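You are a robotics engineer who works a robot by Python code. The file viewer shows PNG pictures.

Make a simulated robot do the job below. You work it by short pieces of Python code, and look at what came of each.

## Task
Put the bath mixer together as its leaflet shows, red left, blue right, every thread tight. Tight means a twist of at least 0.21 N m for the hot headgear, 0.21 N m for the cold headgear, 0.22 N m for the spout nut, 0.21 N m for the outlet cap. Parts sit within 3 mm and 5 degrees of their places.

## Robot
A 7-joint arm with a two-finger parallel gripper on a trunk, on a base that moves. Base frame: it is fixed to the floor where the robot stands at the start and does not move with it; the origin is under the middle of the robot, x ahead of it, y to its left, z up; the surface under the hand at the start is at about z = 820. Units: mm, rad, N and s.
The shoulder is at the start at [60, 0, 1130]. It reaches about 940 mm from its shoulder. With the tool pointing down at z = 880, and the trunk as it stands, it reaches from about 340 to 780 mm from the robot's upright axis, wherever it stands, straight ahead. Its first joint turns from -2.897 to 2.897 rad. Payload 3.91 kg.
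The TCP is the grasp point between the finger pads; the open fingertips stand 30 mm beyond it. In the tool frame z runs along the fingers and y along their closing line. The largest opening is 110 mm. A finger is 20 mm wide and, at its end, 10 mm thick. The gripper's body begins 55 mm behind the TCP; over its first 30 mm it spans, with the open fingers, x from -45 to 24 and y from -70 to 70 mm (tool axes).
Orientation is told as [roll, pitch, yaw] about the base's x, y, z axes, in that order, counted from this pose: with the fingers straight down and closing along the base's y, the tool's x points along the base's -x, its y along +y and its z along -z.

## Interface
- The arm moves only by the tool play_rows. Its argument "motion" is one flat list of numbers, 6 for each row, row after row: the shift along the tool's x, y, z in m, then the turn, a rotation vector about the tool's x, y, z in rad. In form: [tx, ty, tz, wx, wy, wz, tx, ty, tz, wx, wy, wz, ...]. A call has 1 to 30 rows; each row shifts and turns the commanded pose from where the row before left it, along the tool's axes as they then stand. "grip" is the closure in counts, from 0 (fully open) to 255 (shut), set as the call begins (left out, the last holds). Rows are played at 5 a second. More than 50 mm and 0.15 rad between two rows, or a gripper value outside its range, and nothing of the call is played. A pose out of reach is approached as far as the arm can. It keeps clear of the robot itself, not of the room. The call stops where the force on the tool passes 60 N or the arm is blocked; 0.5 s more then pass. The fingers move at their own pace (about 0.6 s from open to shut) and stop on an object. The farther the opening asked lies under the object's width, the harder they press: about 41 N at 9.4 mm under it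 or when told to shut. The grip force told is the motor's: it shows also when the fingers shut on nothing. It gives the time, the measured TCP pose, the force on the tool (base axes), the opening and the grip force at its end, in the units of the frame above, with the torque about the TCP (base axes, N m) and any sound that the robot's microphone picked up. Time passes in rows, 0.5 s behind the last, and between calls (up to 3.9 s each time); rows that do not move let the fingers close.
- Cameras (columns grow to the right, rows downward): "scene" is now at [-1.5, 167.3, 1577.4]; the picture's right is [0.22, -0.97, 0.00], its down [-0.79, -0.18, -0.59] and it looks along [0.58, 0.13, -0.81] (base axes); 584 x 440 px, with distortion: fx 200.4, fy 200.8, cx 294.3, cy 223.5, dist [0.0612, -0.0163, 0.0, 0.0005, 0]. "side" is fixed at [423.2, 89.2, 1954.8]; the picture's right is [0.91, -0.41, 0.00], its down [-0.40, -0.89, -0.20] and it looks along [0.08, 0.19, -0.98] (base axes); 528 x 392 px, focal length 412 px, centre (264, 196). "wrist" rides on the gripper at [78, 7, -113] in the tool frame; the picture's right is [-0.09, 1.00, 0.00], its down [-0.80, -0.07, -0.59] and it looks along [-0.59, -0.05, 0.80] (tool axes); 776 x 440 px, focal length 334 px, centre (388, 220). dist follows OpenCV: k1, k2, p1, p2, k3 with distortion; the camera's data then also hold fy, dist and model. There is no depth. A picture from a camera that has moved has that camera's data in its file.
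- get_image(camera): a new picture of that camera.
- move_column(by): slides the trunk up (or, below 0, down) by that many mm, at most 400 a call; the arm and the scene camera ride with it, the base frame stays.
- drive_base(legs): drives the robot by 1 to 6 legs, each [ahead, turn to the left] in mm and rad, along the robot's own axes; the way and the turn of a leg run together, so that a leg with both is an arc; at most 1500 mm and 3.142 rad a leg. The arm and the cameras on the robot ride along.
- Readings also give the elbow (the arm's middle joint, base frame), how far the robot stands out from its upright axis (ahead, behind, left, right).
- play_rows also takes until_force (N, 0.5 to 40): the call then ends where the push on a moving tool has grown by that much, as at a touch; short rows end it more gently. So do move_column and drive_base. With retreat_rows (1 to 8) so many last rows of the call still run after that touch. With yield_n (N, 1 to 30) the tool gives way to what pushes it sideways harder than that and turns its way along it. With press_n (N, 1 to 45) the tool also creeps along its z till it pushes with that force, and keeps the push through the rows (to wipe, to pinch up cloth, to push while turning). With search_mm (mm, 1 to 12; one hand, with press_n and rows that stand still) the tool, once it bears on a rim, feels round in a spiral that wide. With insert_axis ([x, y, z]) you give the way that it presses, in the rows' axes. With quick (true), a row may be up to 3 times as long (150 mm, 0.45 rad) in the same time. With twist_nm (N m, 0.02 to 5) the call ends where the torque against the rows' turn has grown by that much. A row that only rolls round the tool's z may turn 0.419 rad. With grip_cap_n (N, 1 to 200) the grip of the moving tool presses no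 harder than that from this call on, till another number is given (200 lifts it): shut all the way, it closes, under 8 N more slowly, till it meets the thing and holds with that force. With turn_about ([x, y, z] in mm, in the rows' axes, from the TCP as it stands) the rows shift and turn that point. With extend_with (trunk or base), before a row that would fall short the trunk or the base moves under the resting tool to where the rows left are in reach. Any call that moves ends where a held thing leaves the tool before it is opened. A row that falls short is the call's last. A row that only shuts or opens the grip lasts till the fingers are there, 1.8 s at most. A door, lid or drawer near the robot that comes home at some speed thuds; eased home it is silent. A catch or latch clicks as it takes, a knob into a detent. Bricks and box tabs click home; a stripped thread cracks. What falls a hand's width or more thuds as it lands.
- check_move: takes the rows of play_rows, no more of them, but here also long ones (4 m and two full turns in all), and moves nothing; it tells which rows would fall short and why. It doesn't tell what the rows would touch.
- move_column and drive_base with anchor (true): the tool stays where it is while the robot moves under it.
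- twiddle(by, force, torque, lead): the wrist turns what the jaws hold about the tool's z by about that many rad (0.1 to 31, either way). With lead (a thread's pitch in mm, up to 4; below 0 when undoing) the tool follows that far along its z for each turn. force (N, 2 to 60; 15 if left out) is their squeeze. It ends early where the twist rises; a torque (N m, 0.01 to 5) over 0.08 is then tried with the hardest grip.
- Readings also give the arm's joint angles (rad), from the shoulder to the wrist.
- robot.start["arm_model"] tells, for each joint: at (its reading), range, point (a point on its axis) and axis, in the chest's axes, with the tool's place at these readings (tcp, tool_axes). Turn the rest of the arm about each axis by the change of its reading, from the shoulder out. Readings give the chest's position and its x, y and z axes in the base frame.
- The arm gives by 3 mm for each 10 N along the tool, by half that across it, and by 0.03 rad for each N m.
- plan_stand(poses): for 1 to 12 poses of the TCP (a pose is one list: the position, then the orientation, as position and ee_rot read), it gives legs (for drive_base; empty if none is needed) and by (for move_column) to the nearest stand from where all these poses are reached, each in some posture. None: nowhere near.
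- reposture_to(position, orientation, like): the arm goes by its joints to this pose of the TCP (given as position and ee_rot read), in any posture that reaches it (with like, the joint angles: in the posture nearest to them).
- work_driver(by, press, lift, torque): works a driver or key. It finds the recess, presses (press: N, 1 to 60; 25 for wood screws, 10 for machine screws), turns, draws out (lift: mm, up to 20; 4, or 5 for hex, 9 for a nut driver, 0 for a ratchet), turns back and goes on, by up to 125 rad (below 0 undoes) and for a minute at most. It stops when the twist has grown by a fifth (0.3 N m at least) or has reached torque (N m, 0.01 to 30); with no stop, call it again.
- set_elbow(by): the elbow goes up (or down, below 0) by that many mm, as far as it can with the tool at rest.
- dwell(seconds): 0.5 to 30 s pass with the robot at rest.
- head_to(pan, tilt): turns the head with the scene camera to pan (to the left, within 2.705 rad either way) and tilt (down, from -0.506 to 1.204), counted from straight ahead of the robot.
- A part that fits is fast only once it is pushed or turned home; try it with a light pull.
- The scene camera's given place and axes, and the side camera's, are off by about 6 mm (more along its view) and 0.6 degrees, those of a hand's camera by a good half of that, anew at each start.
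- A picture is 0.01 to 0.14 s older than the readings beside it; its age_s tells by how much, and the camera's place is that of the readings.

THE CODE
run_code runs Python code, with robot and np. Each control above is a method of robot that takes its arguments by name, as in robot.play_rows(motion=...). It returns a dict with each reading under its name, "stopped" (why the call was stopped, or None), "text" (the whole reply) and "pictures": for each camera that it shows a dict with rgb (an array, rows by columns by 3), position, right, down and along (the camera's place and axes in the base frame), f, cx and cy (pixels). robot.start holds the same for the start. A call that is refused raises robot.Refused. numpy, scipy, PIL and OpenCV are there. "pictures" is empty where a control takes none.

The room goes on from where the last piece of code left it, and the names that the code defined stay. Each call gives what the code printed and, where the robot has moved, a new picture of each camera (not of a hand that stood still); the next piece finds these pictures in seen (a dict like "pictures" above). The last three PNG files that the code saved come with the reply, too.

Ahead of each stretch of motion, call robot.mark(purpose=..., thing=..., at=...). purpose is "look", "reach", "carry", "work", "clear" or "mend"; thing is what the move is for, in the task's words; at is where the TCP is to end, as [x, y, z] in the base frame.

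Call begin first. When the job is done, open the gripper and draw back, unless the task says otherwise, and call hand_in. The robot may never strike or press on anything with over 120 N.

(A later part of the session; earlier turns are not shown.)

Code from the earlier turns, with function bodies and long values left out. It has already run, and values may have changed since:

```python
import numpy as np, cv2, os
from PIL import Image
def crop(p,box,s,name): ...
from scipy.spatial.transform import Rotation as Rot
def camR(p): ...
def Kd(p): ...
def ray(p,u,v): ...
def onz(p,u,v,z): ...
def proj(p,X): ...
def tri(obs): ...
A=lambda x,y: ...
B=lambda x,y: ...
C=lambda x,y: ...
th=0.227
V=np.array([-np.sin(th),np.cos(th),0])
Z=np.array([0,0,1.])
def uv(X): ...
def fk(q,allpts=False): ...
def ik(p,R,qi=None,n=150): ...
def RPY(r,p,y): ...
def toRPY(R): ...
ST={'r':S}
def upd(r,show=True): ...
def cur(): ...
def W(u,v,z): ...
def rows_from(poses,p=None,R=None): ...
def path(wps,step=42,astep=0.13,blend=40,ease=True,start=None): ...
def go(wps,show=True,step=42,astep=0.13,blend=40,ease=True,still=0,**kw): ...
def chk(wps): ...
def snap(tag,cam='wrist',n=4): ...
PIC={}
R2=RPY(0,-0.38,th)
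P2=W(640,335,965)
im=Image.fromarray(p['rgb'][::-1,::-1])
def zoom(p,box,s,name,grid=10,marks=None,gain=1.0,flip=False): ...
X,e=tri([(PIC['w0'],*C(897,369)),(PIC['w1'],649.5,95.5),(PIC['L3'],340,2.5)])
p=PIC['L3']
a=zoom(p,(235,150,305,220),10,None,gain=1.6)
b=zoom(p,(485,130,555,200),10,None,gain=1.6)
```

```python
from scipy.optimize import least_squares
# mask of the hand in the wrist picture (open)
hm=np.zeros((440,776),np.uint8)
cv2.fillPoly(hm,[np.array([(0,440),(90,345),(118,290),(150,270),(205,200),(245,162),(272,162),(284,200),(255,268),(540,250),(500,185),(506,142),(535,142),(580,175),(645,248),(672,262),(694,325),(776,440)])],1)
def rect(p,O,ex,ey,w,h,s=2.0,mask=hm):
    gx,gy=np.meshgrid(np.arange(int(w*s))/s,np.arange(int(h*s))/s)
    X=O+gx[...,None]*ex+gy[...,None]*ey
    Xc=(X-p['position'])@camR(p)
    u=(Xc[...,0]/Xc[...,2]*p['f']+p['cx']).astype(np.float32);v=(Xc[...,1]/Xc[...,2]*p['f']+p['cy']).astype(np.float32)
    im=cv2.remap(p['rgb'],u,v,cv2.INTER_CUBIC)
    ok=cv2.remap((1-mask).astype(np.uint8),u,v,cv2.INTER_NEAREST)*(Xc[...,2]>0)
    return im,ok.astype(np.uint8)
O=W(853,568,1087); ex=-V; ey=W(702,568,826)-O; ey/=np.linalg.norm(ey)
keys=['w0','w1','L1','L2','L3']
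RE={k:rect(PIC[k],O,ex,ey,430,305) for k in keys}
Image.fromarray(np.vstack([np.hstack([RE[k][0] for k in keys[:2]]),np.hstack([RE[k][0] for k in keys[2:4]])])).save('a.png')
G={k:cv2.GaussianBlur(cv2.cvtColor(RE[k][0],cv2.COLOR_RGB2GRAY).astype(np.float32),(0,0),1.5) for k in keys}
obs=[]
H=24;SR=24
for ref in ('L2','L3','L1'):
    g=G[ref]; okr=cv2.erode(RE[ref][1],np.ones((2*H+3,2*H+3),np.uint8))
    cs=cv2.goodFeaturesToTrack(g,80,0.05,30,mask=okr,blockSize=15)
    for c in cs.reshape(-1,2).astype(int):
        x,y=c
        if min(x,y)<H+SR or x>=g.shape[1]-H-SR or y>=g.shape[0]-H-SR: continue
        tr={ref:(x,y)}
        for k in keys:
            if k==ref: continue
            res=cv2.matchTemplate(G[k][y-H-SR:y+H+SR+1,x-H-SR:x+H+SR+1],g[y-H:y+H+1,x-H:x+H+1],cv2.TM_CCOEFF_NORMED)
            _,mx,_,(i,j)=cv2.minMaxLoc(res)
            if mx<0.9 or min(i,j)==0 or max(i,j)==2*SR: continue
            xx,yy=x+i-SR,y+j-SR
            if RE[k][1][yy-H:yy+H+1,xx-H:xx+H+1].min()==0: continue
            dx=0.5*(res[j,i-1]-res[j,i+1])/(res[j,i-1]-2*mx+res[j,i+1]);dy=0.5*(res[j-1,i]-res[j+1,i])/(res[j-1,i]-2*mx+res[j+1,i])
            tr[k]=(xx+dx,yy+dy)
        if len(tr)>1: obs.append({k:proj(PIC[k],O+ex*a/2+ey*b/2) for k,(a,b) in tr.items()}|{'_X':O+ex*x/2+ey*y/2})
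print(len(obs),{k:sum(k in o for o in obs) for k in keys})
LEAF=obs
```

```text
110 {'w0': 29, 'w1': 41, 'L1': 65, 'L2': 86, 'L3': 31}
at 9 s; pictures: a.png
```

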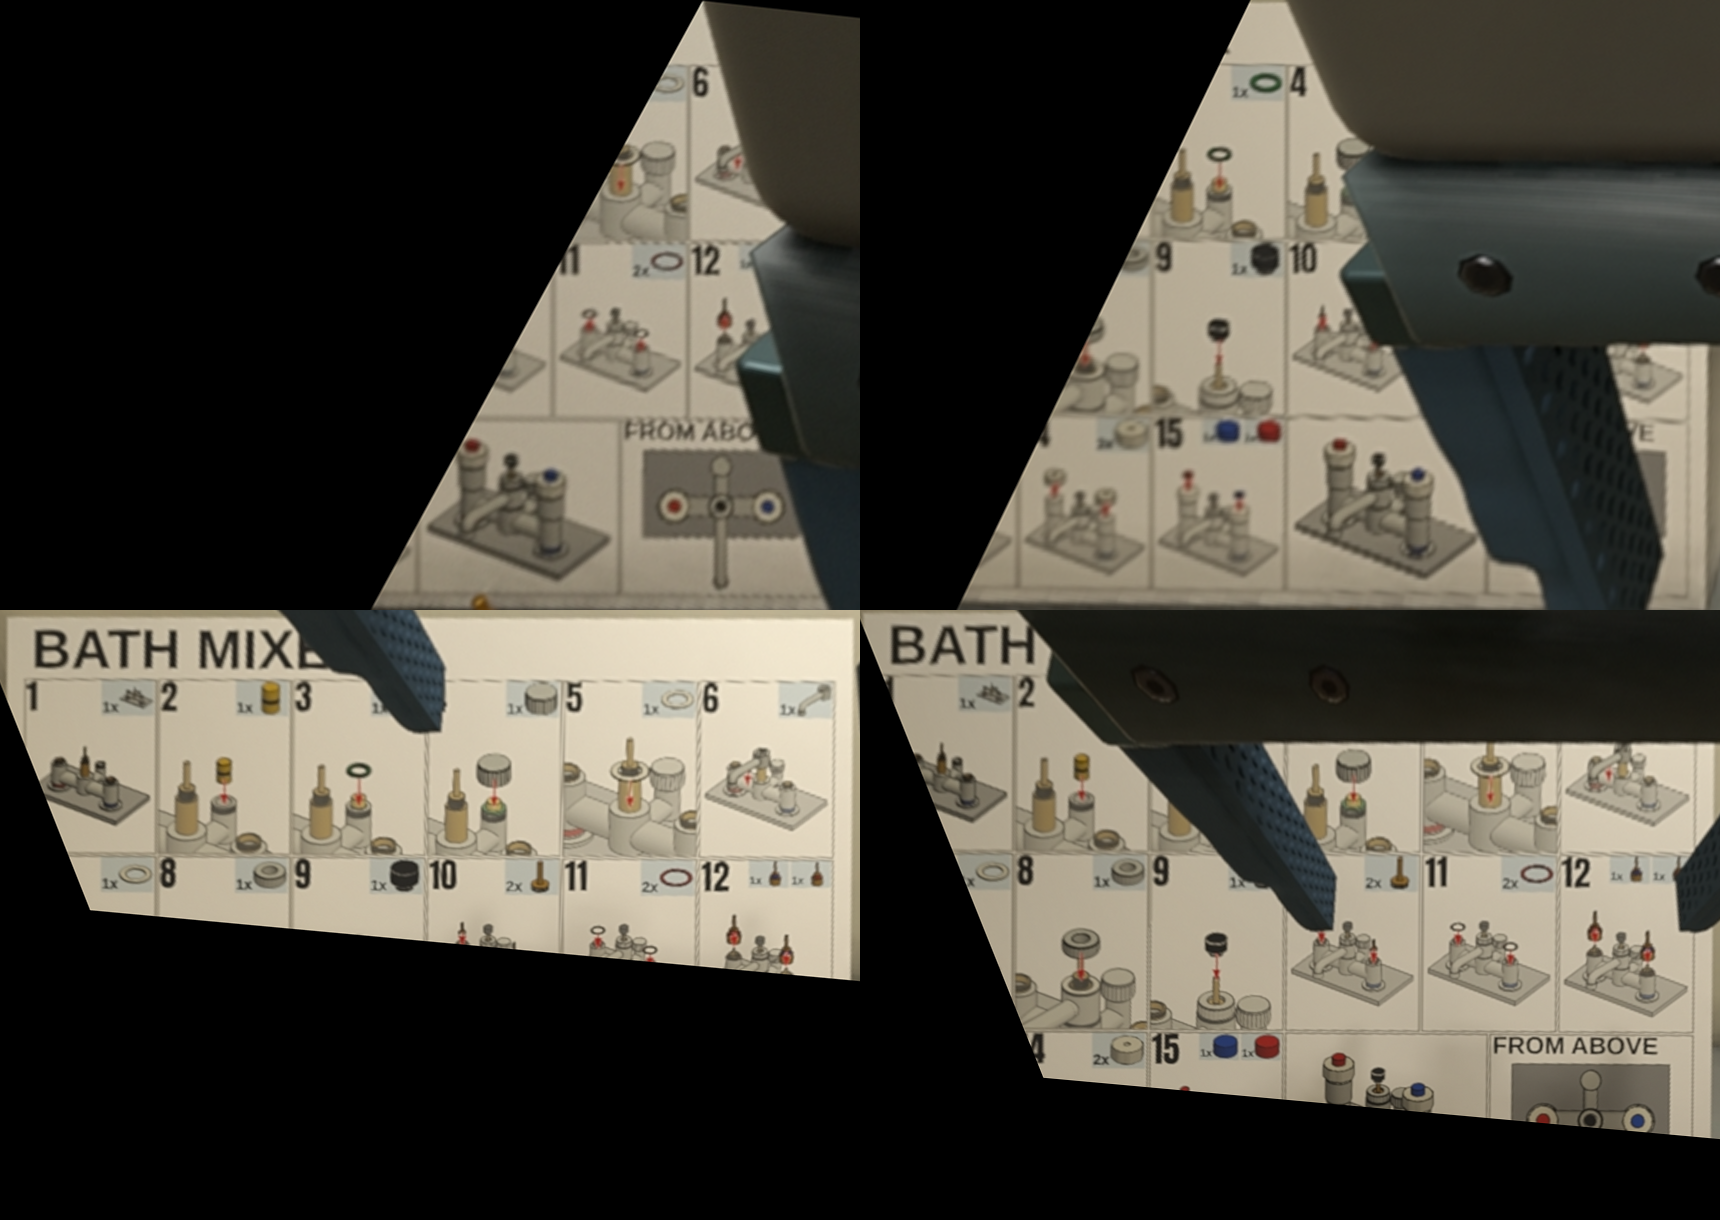

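```python
def corr(p,m,dv=None):
    Rc=camR(p); pos=np.array(p['position'],float)+Rc@m[:3]; Rc=Rc@Rot.from_rotvec(m[3:6]).as_matrix()
    if dv is not None: pos=pos+dv[:3]; Rc=Rot.from_rotvec(dv[3:]).as_matrix()@Rc
    return pos,Rc
nrm=np.cross(ex,ey)
def BA(keys,perview,sp=0.7,sr=0.002,fitf=False,use='cam'):
    ob=[{k:v for k,v in o.items() if k in keys} for o in LEAF]; ob=[o for o in ob if len(o)>1]
    idx={k:[i for i,o in enumerate(ob) if k in o] for k in keys}; px={k:np.array([ob[i][k] for i in idx[k]]) for k in keys}
    def res(x):
        m=x[:6];f=334+x[9]*(1 if fitf else 0); n=nrm+x[7]*ex+x[8]*ey; n/=np.linalg.norm(n); d=n@(O+200*ex+150*ey)+x[6]
        Xs={};ws={};acc=np.zeros((len(ob),3));cnt=np.zeros(len(ob));cams={}
        for j,k in enumerate(keys):
            p=PIC[k]
            if use=='tcp':
                Rc=p['R']@Rmean; p=dict(position=p['tcp']+p['R']@tmean,right=Rc[:,0],down=Rc[:,1],along=Rc[:,2])
            pos,Rc=corr(p,m,x[10+6*j:16+6*j] if perview else None);cams[k]=(pos,Rc)
            r=np.c_[(px[k]-[388,220])/f,np.ones(len(px[k]))]@Rc.T; t=(d-pos@n)/(r@n); X=pos+r*t[:,None]; w=1/t**2
            acc[idx[k]]+=X*w[:,None];cnt[idx[k]]+=w
        X=acc/cnt[:,None];out=[]
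        for k in keys:
            pos,Rc=cams[k];Xc=(X[idx[k]]-pos)@Rc; out.append((Xc[:,:2]/Xc[:,2:]*f+[388,220]-px[k]).ravel()/0.15)
        n0=sum(map(len,out))
        out+=[m[:3]/3.5,m[3:]/0.006,[x[9]/3]]
        if perview: out.append((x[10:].reshape(-1,6)/[sp,sp,sp,sr,sr,sr]).ravel())
        res.n0=n0
        return np.concatenate(out)
    x0=np.zeros(10+(6*len(keys) if perview else 0)); s=least_squares(res,x0,loss='soft_l1',x_scale='jac')
    r=res(s.x)[:res.n0]*0.15; cov=np.linalg.pinv(s.jac.T@s.jac)
    print(use,keys,perview,'rms',r.std().round(3),'med',np.median(np.abs(r)).round(3),'t',s.x[:3],'w(mrad)',s.x[3:6]*1000,'df',s.x[9].round(2),'sd',np.sqrt(np.diag(cov))[:6]*[1,1,1,1e3,1e3,1e3])
    if perview: print(s.x[10:].reshape(-1,6)*[1,1,1,1e3,1e3,1e3])
    return s.x
tmean=np.mean([PIC[k]['R'].T@(PIC[k]['position']-PIC[k]['tcp']) for k in keys],0); Rmean=Rot.from_matrix([PIC[k]['R'].T@camR(PIC[k]) for k in keys]).mean().as_matrix()
BA(keys,False);BA(keys[1:],False);BA(keys[1:],False,use='tcp');BA(keys,True);BA(keys,True,use='tcp');BA(keys,True,fitf=True)
```

```text
cam ['w0', 'w1', 'L1', 'L2', 'L3'] False rms 0.331 med 0.177 t [14.53  1.47  6.84] w(mrad) [ 4.75 10.29  1.22] df 0.0 sd [0.74 0.38 0.21 0.43 0.74 0.25]
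cam ['w1', 'L1', 'L2', 'L3'] False rms 0.189 med 0.088 t [ 3.31 -3.35  5.46] w(mrad) [1.32 3.51 4.03] df 0.0 sd [5.54 0.48 0.38 0.44 0.58 0.22]
tcp ['w1', 'L1', 'L2', 'L3'] False rms 0.308 med 0.091 t [-31.13   3.29   6.64] w(mrad) [ 4.27  5.36 -3.6 ] df 0.0 sd [32.12  1.71  1.89  1.17  0.9   0.73]
cam ['w0', 'w1', 'L1', 'L2', 'L3'] True rms 0.036 med 0.018 t [2.64 0.98 3.28] w(mrad) [ 1.54 -0.11 -0.36] df 0.0 sd [4.09 1.41 1.54 4.51 2.34 2.58]
[[ 0.42 -0.19 -0.06  0.86  0.55 -1.29]
 [-0.28  0.47  0.3   0.75  0.63  2.  ]
 [-0.15 -0.34  0.55  0.31 -0.96  0.01]
 [ 0.24  0.28 -0.08 -0.17 -1.21 -1.54]
 [-0.19 -0.17 -0.98 -0.9   1.05  0.04]]
tcp ['w0', 'w1', 'L1', 'L2', 'L3'] True rms 0.036 med 0.018 t [1.07 0.83 2.91] w(mrad) [ 0.36  0.05 -2.26] df -0.0 sd [3.34 1.43 1.43 4.55 2.39 2.58]
[[ 0.19 -0.38  0.04  1.68  2.31 -1.32]
 [-0.24  1.16 -0.18 -1.32  0.43  0.63]
 [ 0.45 -0.13  0.24 -0.5  -0.79 -0.27]
 [-0.07 -1.2  -0.29  0.24 -2.12 -0.25]
 [-0.29  0.62  0.18  0.22  0.01  0.63]]
cam ['w0', 'w1', 'L1', 'L2', 'L3'] True rms 0.036 med 0.017 t [2.76 1.05 3.82] w(mrad) [ 1.74 -0.22 -0.3 ] df -0.44 sd [4.16 1.42 1.99 4.55 2.35 2.57]
[[ 0.43 -0.19 -0.08  0.87  0.38 -1.34]
 [-0.29  0.45  0.31  0.76  0.33  1.93]
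 [-0.13 -0.33  0.55  0.26 -0.73  0.01]
 [ 0.22  0.28 -0.07 -0.24 -0.82 -1.52]
 [-0.19 -0.16 -0.95 -0.84  1.02  0.09]]
at 9 s; pictures: none, as the robot has not moved
```

```python
def G_(mm): return int(round(np.clip(255*(1-mm/110),0,255)))
def RZ(y): return RPY(0,0,y)
Y=W(612,315,851); yaw=th+0.4
robot.mark(purpose='reach',thing='yellow cartridge',at=(Y+22*Z).tolist())
go([(Y+60*Z,RZ(yaw))],grip=G_(30))
p=snap('y1')
zoom(p,(280,90,500,270),6,'a.png',gain=1.4)
```

```text
t 10.1 stop: None pos [525.0, 444.9, 908.8] rot [0.001, 0.004, 0.628] F [-0.3, -0.7, -0.2] T [0.02, 0.01, -0.03] open 30.0 ff 0.1
   > joints allow a turn about the tool's z of: [3.665, -4.014]
   err [-0.41  0.25 -2.2 ] [-0.0015, 0.0038, 0.001] q [-0.291, 0.627, 0.463, 1.742, -0.353, 0.859, 0.508]
at 10 s; pictures: scene, wrist, side, a.png
```

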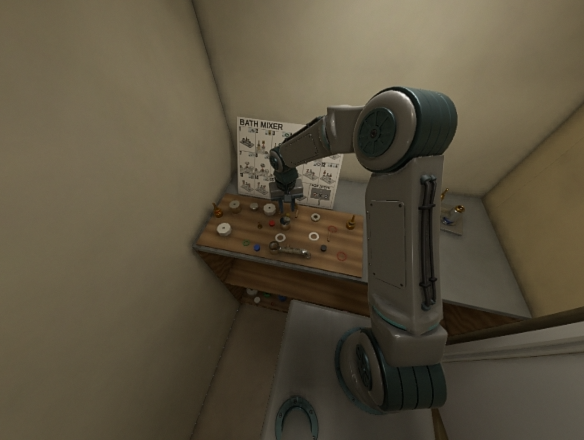

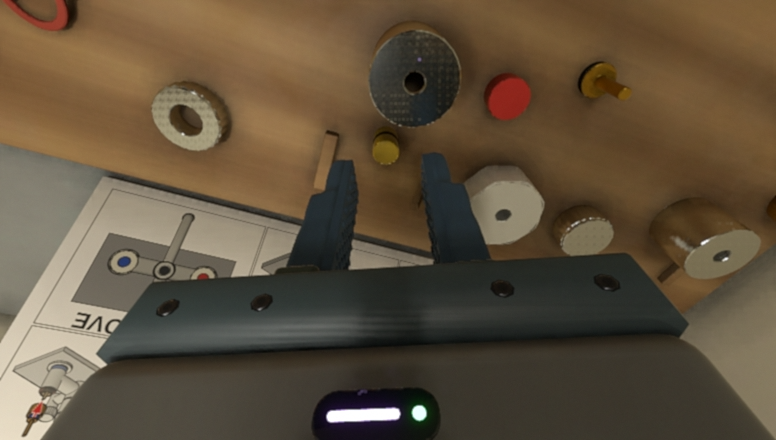

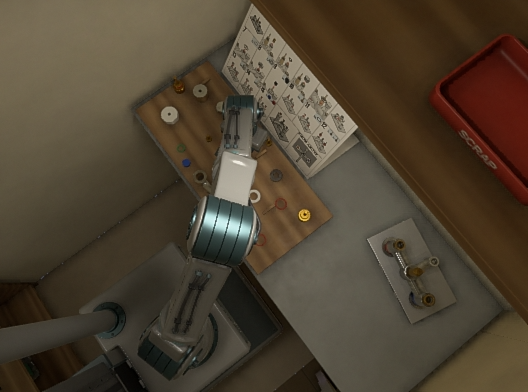

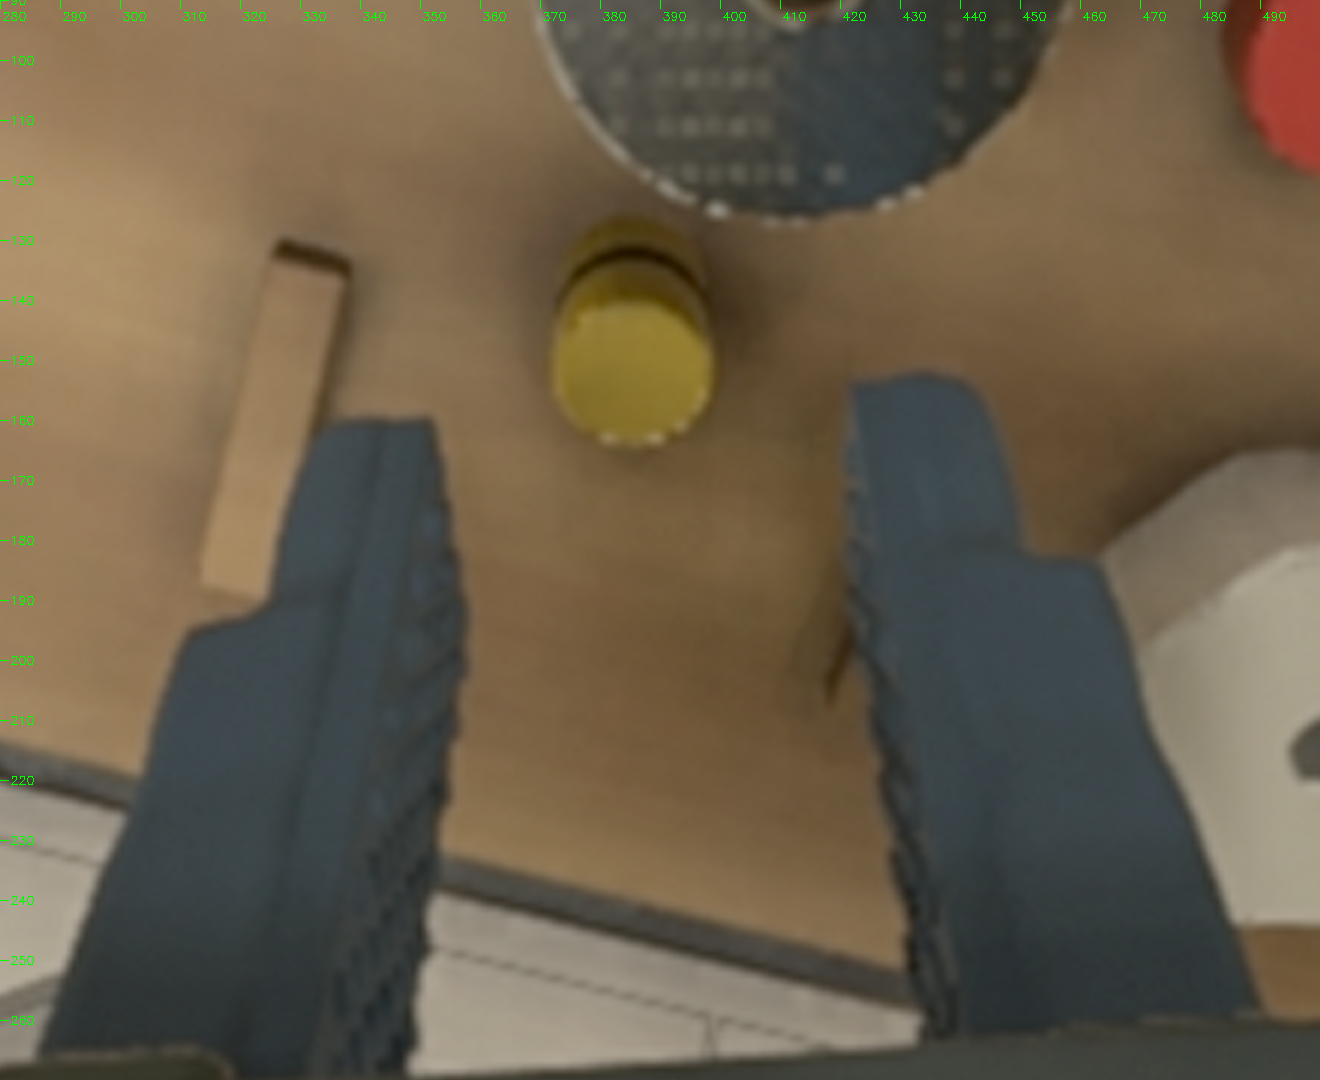

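```python
hm30=np.zeros((440,776),np.uint8)
cv2.fillPoly(hm30,[np.array([(0,440),(90,345),(140,275),(270,262),(325,155),(360,155),(358,262),(420,258),(415,148),(450,148),(495,252),(635,248),(694,325),(776,440)])],1)
RE['y1']=rect(PIC['y1'],O,ex,ey,430,305,mask=hm30); G['y1']=cv2.GaussianBlur(cv2.cvtColor(RE['y1'][0],cv2.COLOR_RGB2GRAY).astype(np.float32),(0,0),1.5)
keys=['w0','w1','L1','L2','L3','y1']
def tracks(keys,refs,H=20,SR=20):
  obs=[]
  for ref in refs:
    g=G[ref]; okr=cv2.erode(RE[ref][1],np.ones((2*H+3,2*H+3),np.uint8))
    cs=cv2.goodFeaturesToTrack(g,90,0.04,26,mask=okr,blockSize=15)
    for x,y in cs.reshape(-1,2).astype(int):
        if min(x,y)<H+SR or x>=g.shape[1]-H-SR or y>=g.shape[0]-H-SR: continue
        tr={ref:(x,y)}
        for k in keys:
            if k==ref: continue
            res=cv2.matchTemplate(G[k][y-H-SR:y+H+SR+1,x-H-SR:x+H+SR+1],g[y-H:y+H+1,x-H:x+H+1],cv2.TM_CCOEFF_NORMED)
            _,mx,_,(i,j)=cv2.minMaxLoc(res)
            if mx<0.9 or min(i,j)==0 or max(i,j)==2*SR: continue
            xx,yy=x+i-SR,y+j-SR
            if RE[k][1][yy-H:yy+H+1,xx-H:xx+H+1].min()==0: continue
            dx=0.5*(res[j,i-1]-res[j,i+1])/(res[j,i-1]-2*mx+res[j,i+1]);dy=0.5*(res[j-1,i]-res[j+1,i])/(res[j-1,i]-2*mx+res[j+1,i])
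            tr[k]=(xx+dx,yy+dy)
        if len(tr)>1: obs.append({k:proj(PIC[k],O+ex*a/2+ey*b/2) for k,(a,b) in tr.items()})
  return obs
LEAF=tracks(keys,('L2','L3','L1','y1')); print(len(LEAF),{k:sum(k in o for o in LEAF) for k in keys})
tmean=np.mean([PIC[k]['R'].T@(PIC[k]['position']-PIC[k]['tcp']) for k in keys],0); Rmean=Rot.from_matrix([PIC[k]['R'].T@camR(PIC[k]) for k in keys]).mean().as_matrix()
print(tmean)
def toolpose(p,w=0.6):
    Rt2=camR(p)@Rmean.T; Rt=p['R']@Rot.from_rotvec(w*Rot.from_matrix(p['R'].T@Rt2).as_rotvec()).as_matrix()
    return (1-w)*p['tcp']+w*(p['position']-Rt@tmean),Rt
FC=[(1,-1,109.8,267.5,166.3),(-1,-1,109.8,279.0,200.5),(1,1,109.8,510.5,147.2),(-1,1,109.8,505.2,182.7),(1,-1,30,352.0,159.6),(1,1,30,421.3,153.9)]
def BA2(keys):
    ob=LEAF; idx={k:[i for i,o in enumerate(ob) if k in o] for k in keys}; px={k:np.array([ob[i][k] for i in idx[k]]) for k in keys}
    TP={k:toolpose(PIC[k]) for k in keys}
    def res(x):
        tm=tmean+x[:3];Rm=Rmean@Rot.from_rotvec(x[3:6]).as_matrix(); n=nrm+x[7]*ex+x[8]*ey; n/=np.linalg.norm(n); d=n@(O+200*ex+150*ey)+x[6]
        acc=np.zeros((len(ob),3));cnt=np.zeros(len(ob));cams={};f=334
        for j,k in enumerate(keys):
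            dv=x[12+6*j:18+6*j]; Rt=Rot.from_rotvec(dv[3:]).as_matrix()@TP[k][1]; pos=TP[k][0]+dv[:3]+Rt@tm; Rc=Rt@Rm; cams[k]=(pos,Rc)
            r=np.c_[(px[k]-[388,220])/f,np.ones(len(px[k]))]@Rc.T; t=(d-pos@n)/(r@n); X=pos+r*t[:,None]; w=1/t**2
            acc[idx[k]]+=X*w[:,None];cnt[idx[k]]+=w
        X=acc/cnt[:,None];out=[]
        for k in keys:
            pos,Rc=cams[k];Xc=(X[idx[k]]-pos)@Rc; out.append((Xc[:,:2]/Xc[:,2:]*f+[388,220]-px[k]).ravel()/0.1)
        fr=[]
        for sx,sy,op,u,v in FC:
            Xc=(np.array([sx*(10+x[9]),sy*(op/2+x[10]),30+x[11]])-tm)@Rm; fr+=list(Xc[:2]/Xc[2]*f+[388,220]-[u,v])
        res.fr=np.array(fr)
        out+=[res.fr/0.3,x[:3]/3,x[3:6]/0.006,x[9:12]/[1,1,0.7],(x[12:].reshape(-1,6)/[.4,.4,.4,.001,.001,.001]).ravel()]
        return np.concatenate(out)
    s=least_squares(res,np.zeros(12+6*len(keys)),loss='soft_l1',x_scale='jac'); res(s.x); cov=np.linalg.pinv(s.jac.T@s.jac)
    print('t',s.x[:3],'w',s.x[3:6]*1e3,'finger',s.x[9:12],'sd',np.sqrt(np.diag(cov))[:6]*[1,1,1,1e3,1e3,1e3],'\nfr',res.fr); print(s.x[12:].reshape(-1,6)*[1,1,1,1e3,1e3,1e3])
    return s.x
xb=BA2(keys)
TM=tmean+xb[:3];RM=Rmean@Rot.from_rotvec(xb[3:6]).as_matrix()
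DV={k:xb[12+6*j:18+6*j] for j,k in enumerate(keys)}
def cam(k):
    p=PIC[k] if isinstance(k,str) else k
    t,Rt=toolpose(p); dv=DV.get(p.get('tag','w0'),np.zeros(6)); Rt=Rot.from_rotvec(dv[3:]).as_matrix()@Rt; t=t+dv[:3]
    Rc=Rt@RM
    return dict(rgb=p['rgb'],position=t+Rt@TM,right=Rc[:,0],down=Rc[:,1],along=Rc[:,2],f=334.,cx=388.,cy=220.,tcp=t,R=Rt)
from scipy.ndimage import map_coordinates, gaussian_filter
def circ(c,r,a,R=np.eye(3)): return np.array(c)+r*(np.cos(a)[:,None]*R[:,0]+np.sin(a)[:,None]*R[:,1])
def edges(c,ctr,r,arcs=((0,360),),srch=3.0,n=72,thr=3,R=np.eye(3),sig=0.6):
    # angles are image angles (0 = right, 90 = down) about the projected centre
    img=gaussian_filter(c['rgb'].astype(float),(sig,sig,0)); a=np.arange(n)*2*np.pi/n
    q=proj(c,circ(ctr,r,a,R)); q2=proj(c,circ(ctr,r,a+0.01,R)); t=q2-q; nn=np.c_[t[:,1],-t[:,0]]; nn/=np.linalg.norm(nn,axis=1)[:,None]
    qc=proj(c,ctr); ia=np.degrees(np.arctan2(*(q-qc).T[::-1]))%360; s=np.arange(-srch,srch+.01,0.1); out=[]
    for i in range(n):
        if not any((ia[i]-lo)%360<=(hi-lo) for lo,hi in arcs): continue
        pts=q[i]+s[:,None]*nn[i]
        if pts.min()<1 or pts[:,0].max()>img.shape[1]-2 or pts[:,1].max()>img.shape[0]-2: continue
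        f=lambda o:np.stack([map_coordinates(img[...,ch],(pts+o*nn[i]).T[::-1],order=1) for ch in range(3)],1)
        g=np.linalg.norm(f(0.6)-f(-0.6),axis=1); j=g.argmax()
        if g[j]<thr or j in(0,len(s)-1): continue
        m=(np.abs(s-s[j])<=1.0); w=np.clip(g[m]-0.6*g[j],0,None); out.append(q[i]+(s[m]@w/w.sum())*nn[i])
    return np.array(out)
def rays(c,px):
    return np.c_[(px-[c['cx'],c['cy']])/c['f'],np.ones(len(px))]@camR(c).T
def fitc(views,ctr,r,fz=False,fr=False,srch=(4,2.5,1.5),thr=3,show=None,s=8,quiet=False,gain=1.3):
    # views: list of (camera, arcs); fz / fr: hold z / r fixed
    x=np.r_[ctr,r].astype(float); free=np.array([1,1,not fz,not fr],bool)
    for sr in srch:
        E=[edges(c,x[:3],x[3],arcs,sr,thr=thr) for c,arcs in views]
        def res(y):
            xx=x.copy();xx[free]=y;o=[]
            for (c,_),e in zip(views,E):
                if len(e)==0: continue
                d=rays(c,e);t=(xx[2]-c['position'][2])/d[:,2];X=c['position']+d*t[:,None]
                o.append((np.linalg.norm(X[:,:2]-xx[:2],axis=1)-xx[3])*c['f']/t)
            return np.concatenate(o)
        so=least_squares(res,x[free],loss='cauchy',f_scale=0.4); x[free]=so.x
    if not quiet: print('circle',x[:3],'dia',round(2*x[3],2),'med res px',np.median(np.abs(so.fun)).round(2),[len(e) for e in E])
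    if show:
        ims=[]
        for (c,_),e in zip(views,E):
            qc=proj(c,x[:3]); h=50; ims.append(zoom(c,(qc[0]-h,qc[1]-h,qc[0]+h,qc[1]+h),s,None,marks=[proj(c,circ(x[:3],x[3],np.arange(24)*np.pi/12))],gain=gain)[:100*s-1,:100*s-1])
        Image.fromarray(np.hstack(ims)).save(show)
    return x
full=((0,360),)
cy=fitc([(cam('y1'),full),(cam('w1'),full),(cam('L3'),((20,160),)),(cam('w0'),full)],Y,7,show='a.png',s=5)
c=cam('y1'); print('tool',c['tcp'],c['R'].T@(cy[:3]-c['tcp']))
```

```text
155 {'w0': 37, 'w1': 54, 'L1': 89, 'L2': 120, 'L3': 46, 'y1': 9}
[  79.18    7.5  -112.51]
t [-2.57 -0.57  2.31] w [ 1.62 -1.02 -1.75] finger [-0.56  0.93  0.12] sd [0.37 0.21 0.54 2.26 1.13 1.12] 
fr [ 0.01  0.09 -0.12 -0.31 -0.18 -0.33  0.11  0.58  0.09 -0.01  0.04  0.12]
[[ 0.71 -0.26 -0.19  1.74  0.87 -1.56]
 [-0.35  0.84  0.19 -0.01  0.49  0.76]
 [ 0.14 -0.23  0.32 -0.2  -0.47  0.44]
 [ 0.13 -0.46 -0.2  -0.3  -1.1  -0.35]
 [-0.16  0.31 -1.04 -0.82  0.22 -0.  ]
 [-0.22  0.12  0.46  0.08 -0.35 -0.36]]
circle [527.56 444.54 850.11] dia 14.29 med res px 0.14 [71, 72, 28, 72]
tool [524.74 445.09 909.86] [-2.16 -2.12 59.73]
at 10 s; pictures: a.png
```

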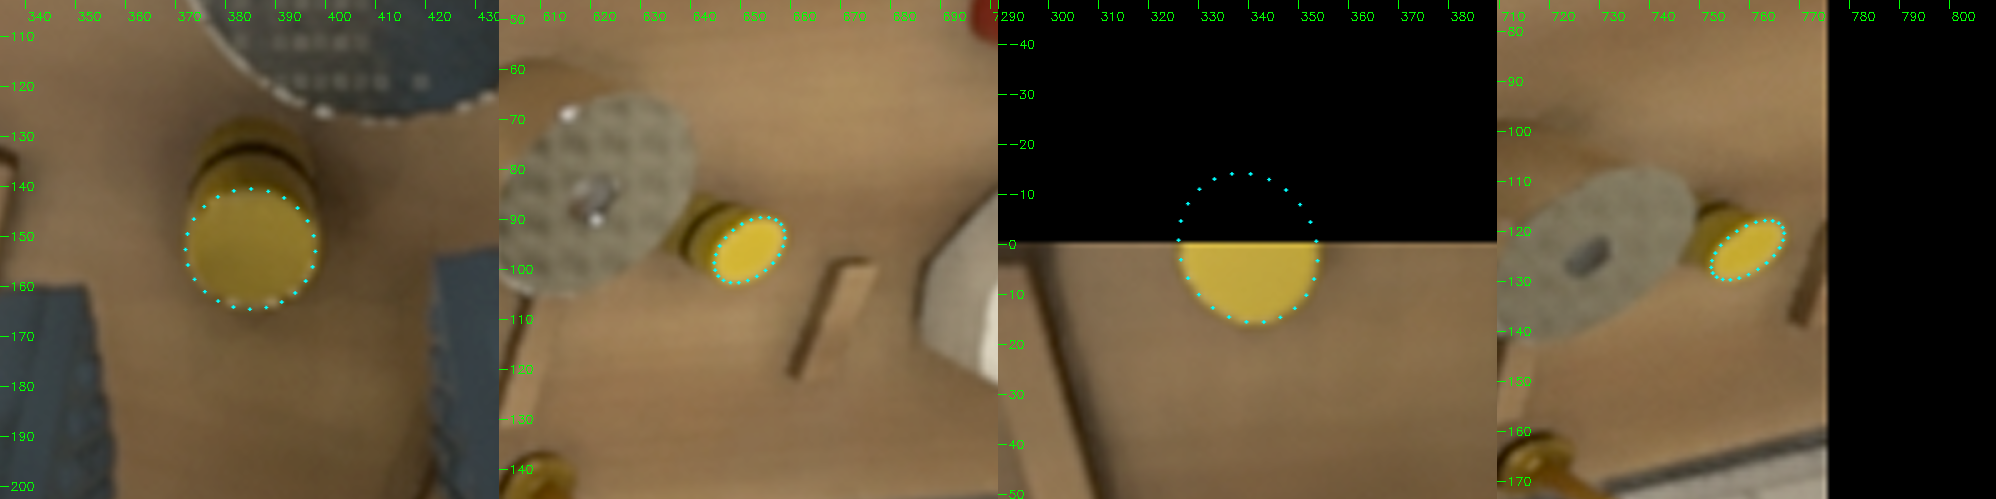

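```python
cs={k:cam(k) for k in keys}
PT={}
def T3(name,**kw):
    X,e=tri([(cs[k],*v) for k,v in kw.items()]); print(name,X,uv(X),np.array(e)); return X
def multi(name,ks,X,r,**kw):
    print(name,end=': '); x=fitc([(cs[k] if k in cs else cam(k),a) for k,a in ks.items()],X,r,show='t.png',s=3,**kw); PT[name]=x; return np.array(Image.open('t.png'))
def sheet(ims,name):
    w=max(i.shape[1] for i in ims); Image.fromarray(np.vstack([np.pad(i,((0,0),(0,w-i.shape[1]),(0,0))) for i in ims])).save(name)
ims=[]
X=T3('ringB',w0=(590.5,146.5),w1=(486.5,89.5)); ims.append(multi('ringB',dict(w0=full,w1=full),X,15.5,srch=(1.5,1,1)))
X=T3('white1',w0=(648.5,95),w1=(550.5,38)); ims.append(multi('white1',dict(w0=full,w1=full),X,18,srch=(3,2,1)))
X=T3('nut',w0=(651,160),w1=(546.5,119),y1=(186,119),L3=(169,45)); ims.append(multi('nut',dict(w0=full,w1=full,y1=full,L3=full),X,17.5,srch=(3,2,1.5)))
X=T3('shroud1',w0=(727.5,124),w1=(620,85),y1=(415,81)); ims.append(multi('shroud1',dict(w0=full,w1=full,y1=full),X,20,srch=(4,2,1.5)))
sheet(ims,'a.png');ims=[]
X=T3('red',w1=(714,45),y1=(508,97)); ims.append(multi('red',dict(w1=full,y1=full),X,11,srch=(3,2,1.5)))
X=T3('handle1',w1=(722.5,104.5),y1=(503,214.5),L3=(492,22)); ims.append(multi('handle1',dict(w1=full,y1=full,L3=full),X,4,srch=(3,2,1.5)))
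X=T3('jumper1top',w1=(620,152),L3=(331,110.5))
X=T3('jumper1disc',w1=(609.5,145),L3=(332.5,87)); ims.append(multi('jumper1',dict(w1=full,L3=full),X,8,srch=(2,1.5,1)))
T3('boardBR',w0=(505.2,222.2),w1=(392.7,168.8))
T3('leafBR',y1=(104,176.5),w1=(486,166.5),L3=(152.3,120))
T3('strip',y1=(326,132.5),L3=(285.5,5.5))
sheet(ims,'b.png')
```

```text
ringB [549.7  266.32 830.38] [595.53 135.77] [0.63 0.63]
ringB: circle [551.05 267.67 827.05] dia 32.82 med res px 0.22 [46, 47]
white1 [489.55 317.99 829.  ] [548.55 199.66] [0.25 0.25]
white1: circle [489.85 317.56 829.31] dia 37.92 med res px 0.1 [72, 72]
nut [570.61 343.67 840.31] [633.31 206.43] [0.28 0.52 0.51 0.27]
nut: circle [571.26 343.39 840.77] dia 34.59 med res px 0.27 [60, 65, 69, 63]
shroud1 [519.31 435.7  817.24] [604.04 307.65] [18.75 11.38 27.12]
shroud1: circle [518.32 434.68 816.33] dia 41.59 med res px 0.66 [26, 40, 26]
red [471.44 486.66 839.43] [568.87 368.07] [0.33 0.33]
red: circle [471.79 487.99 839.09] dia 21.79 med res px 0.21 [72, 72]
handle1 [524.69 526.43 853.44] [629.71 394.84] [0.17 0.4  0.43]
handle1: circle [524.54 525.81 854.13] dia 8.87 med res px 0.25 [72, 72, 72]
jumper1top [593.1  440.85 856.93] [677.1  296.06] [0.2 0.2]
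jumper1disc [593.6  440.81 833.1 ] [677.58 295.91] [0.69 0.69]
jumper1: circle [592.64 440.61 833.75] dia 17.19 med res px 0.15 [59, 59]
boardBR [669.78 173.93 822.84] [691.75  18.73] [0.96 0.96]
leafBR [649.13 298.31 824.06] [699.62 144.57] [0.29 0.14 0.32]
strip [543.33 412.79 829.61] [622.3  279.92] [0.61 0.61]
at 10 s; pictures: a.png, t.png, b.png
```

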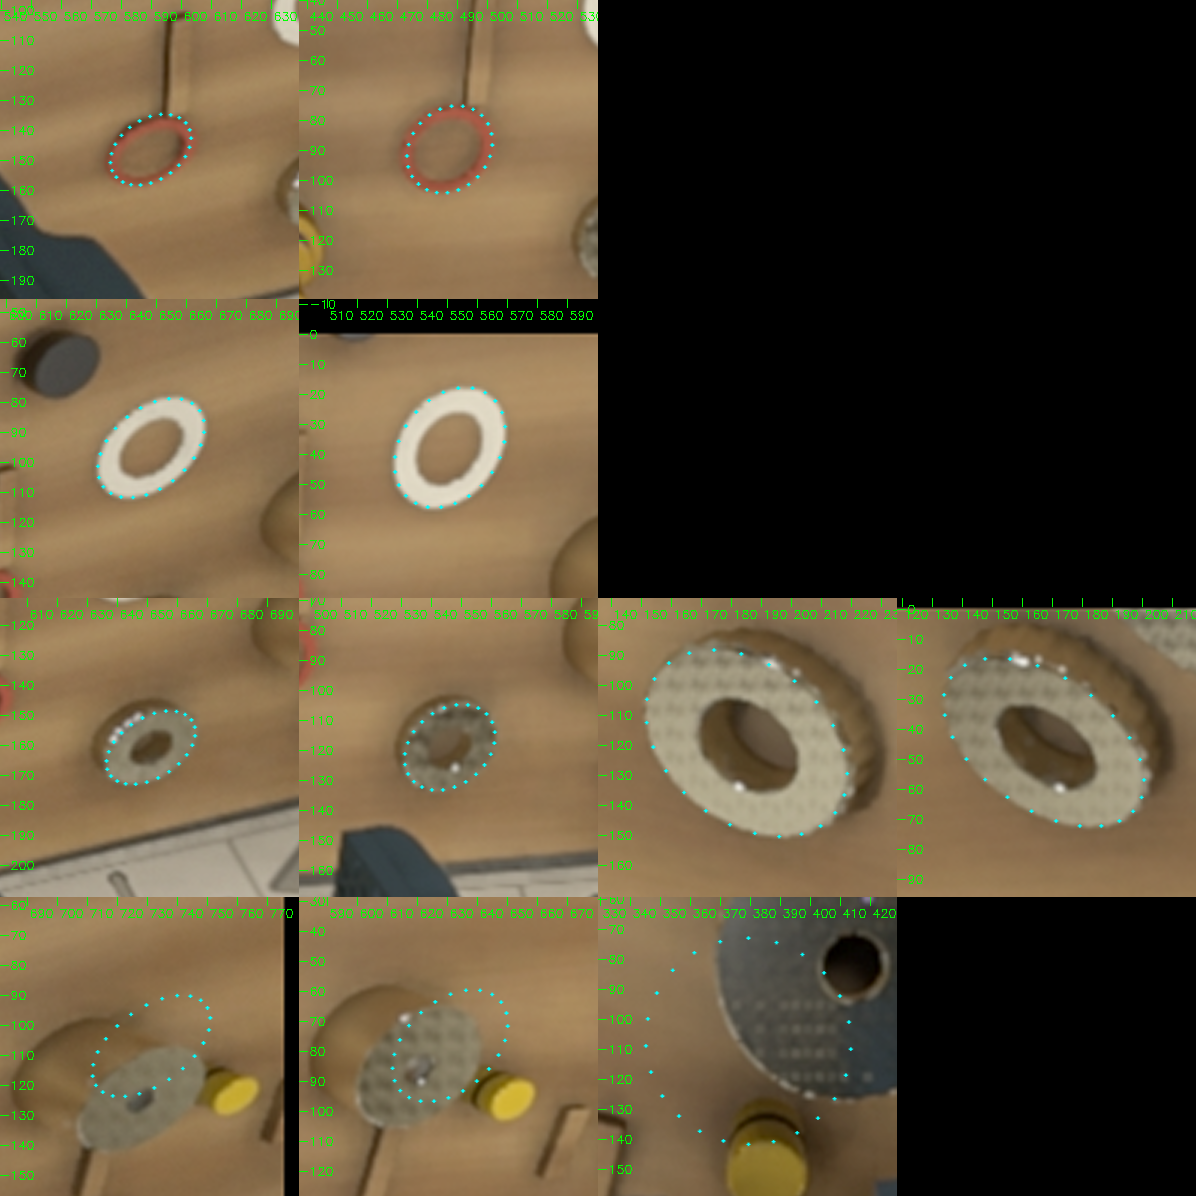

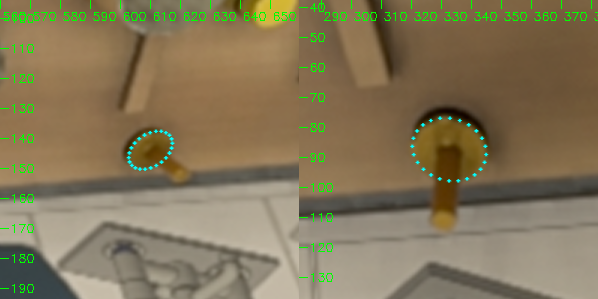

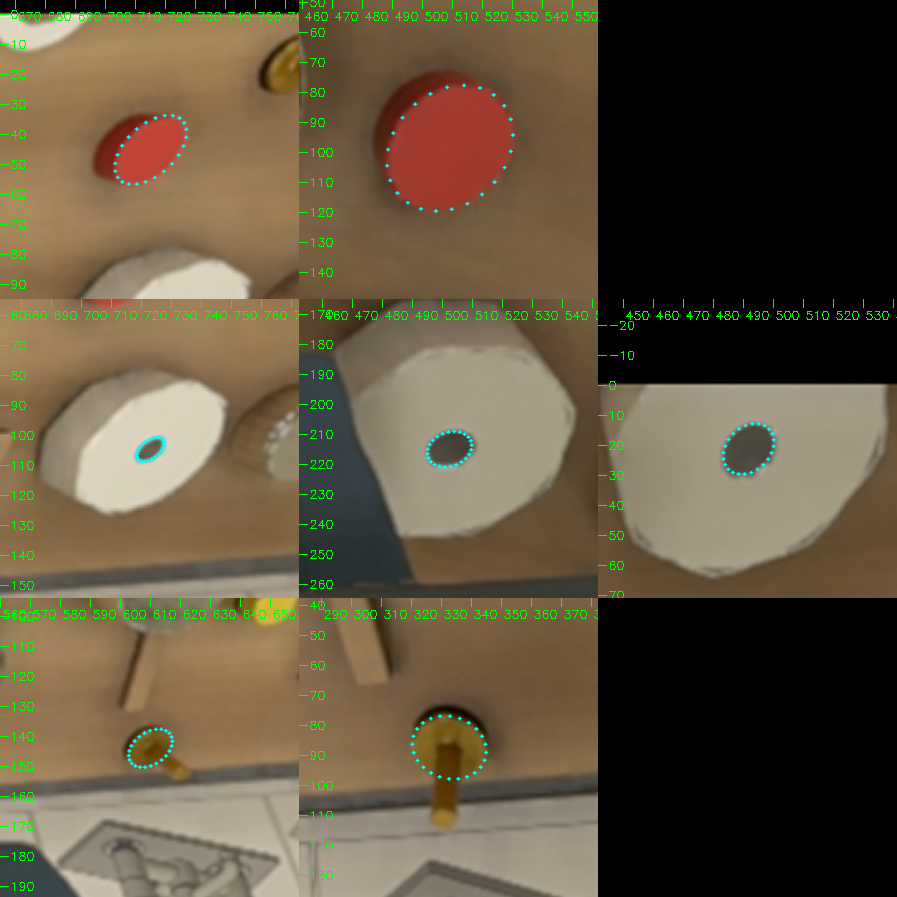

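```python
s2=snap('sc2','scene',6); d2=snap('sd2','side',6)
a=zoom(s2,(200,180,370,270),8,None,gain=1.5); b=zoom(PIC['sc1'],(200,190,370,280),8,None,gain=1.5)
sheet([a,b],'a.png')
a=zoom(d2,(190,110,320,230),6,None,gain=1.5); b=zoom(PIC['sd1'],(190,110,320,230),6,None,gain=1.5)
Image.fromarray(np.hstack([a,b])).save('b.png')
X=T3('shroud1 before',w0=(727.5,124),w1=(620,85))
print('L3 pred',proj(cs['L3'],X),'y1 pred',proj(cs['y1'],X))
print('now',onz(cs['y1'],415,81,X[2]))
p=snap('y1b'); zoom(p,(200,0,600,200),4,'c.png',gain=1.4)
```

```text
shroud1 before [519.   394.63 862.64] [594.5 267.7] [0.26 0.26]
L3 pred [228.77 -21.34] y1 pred [301.03  98.11]
now [485.71 435.64 862.64]
at 10 s; pictures: a.png, b.png, c.png
```

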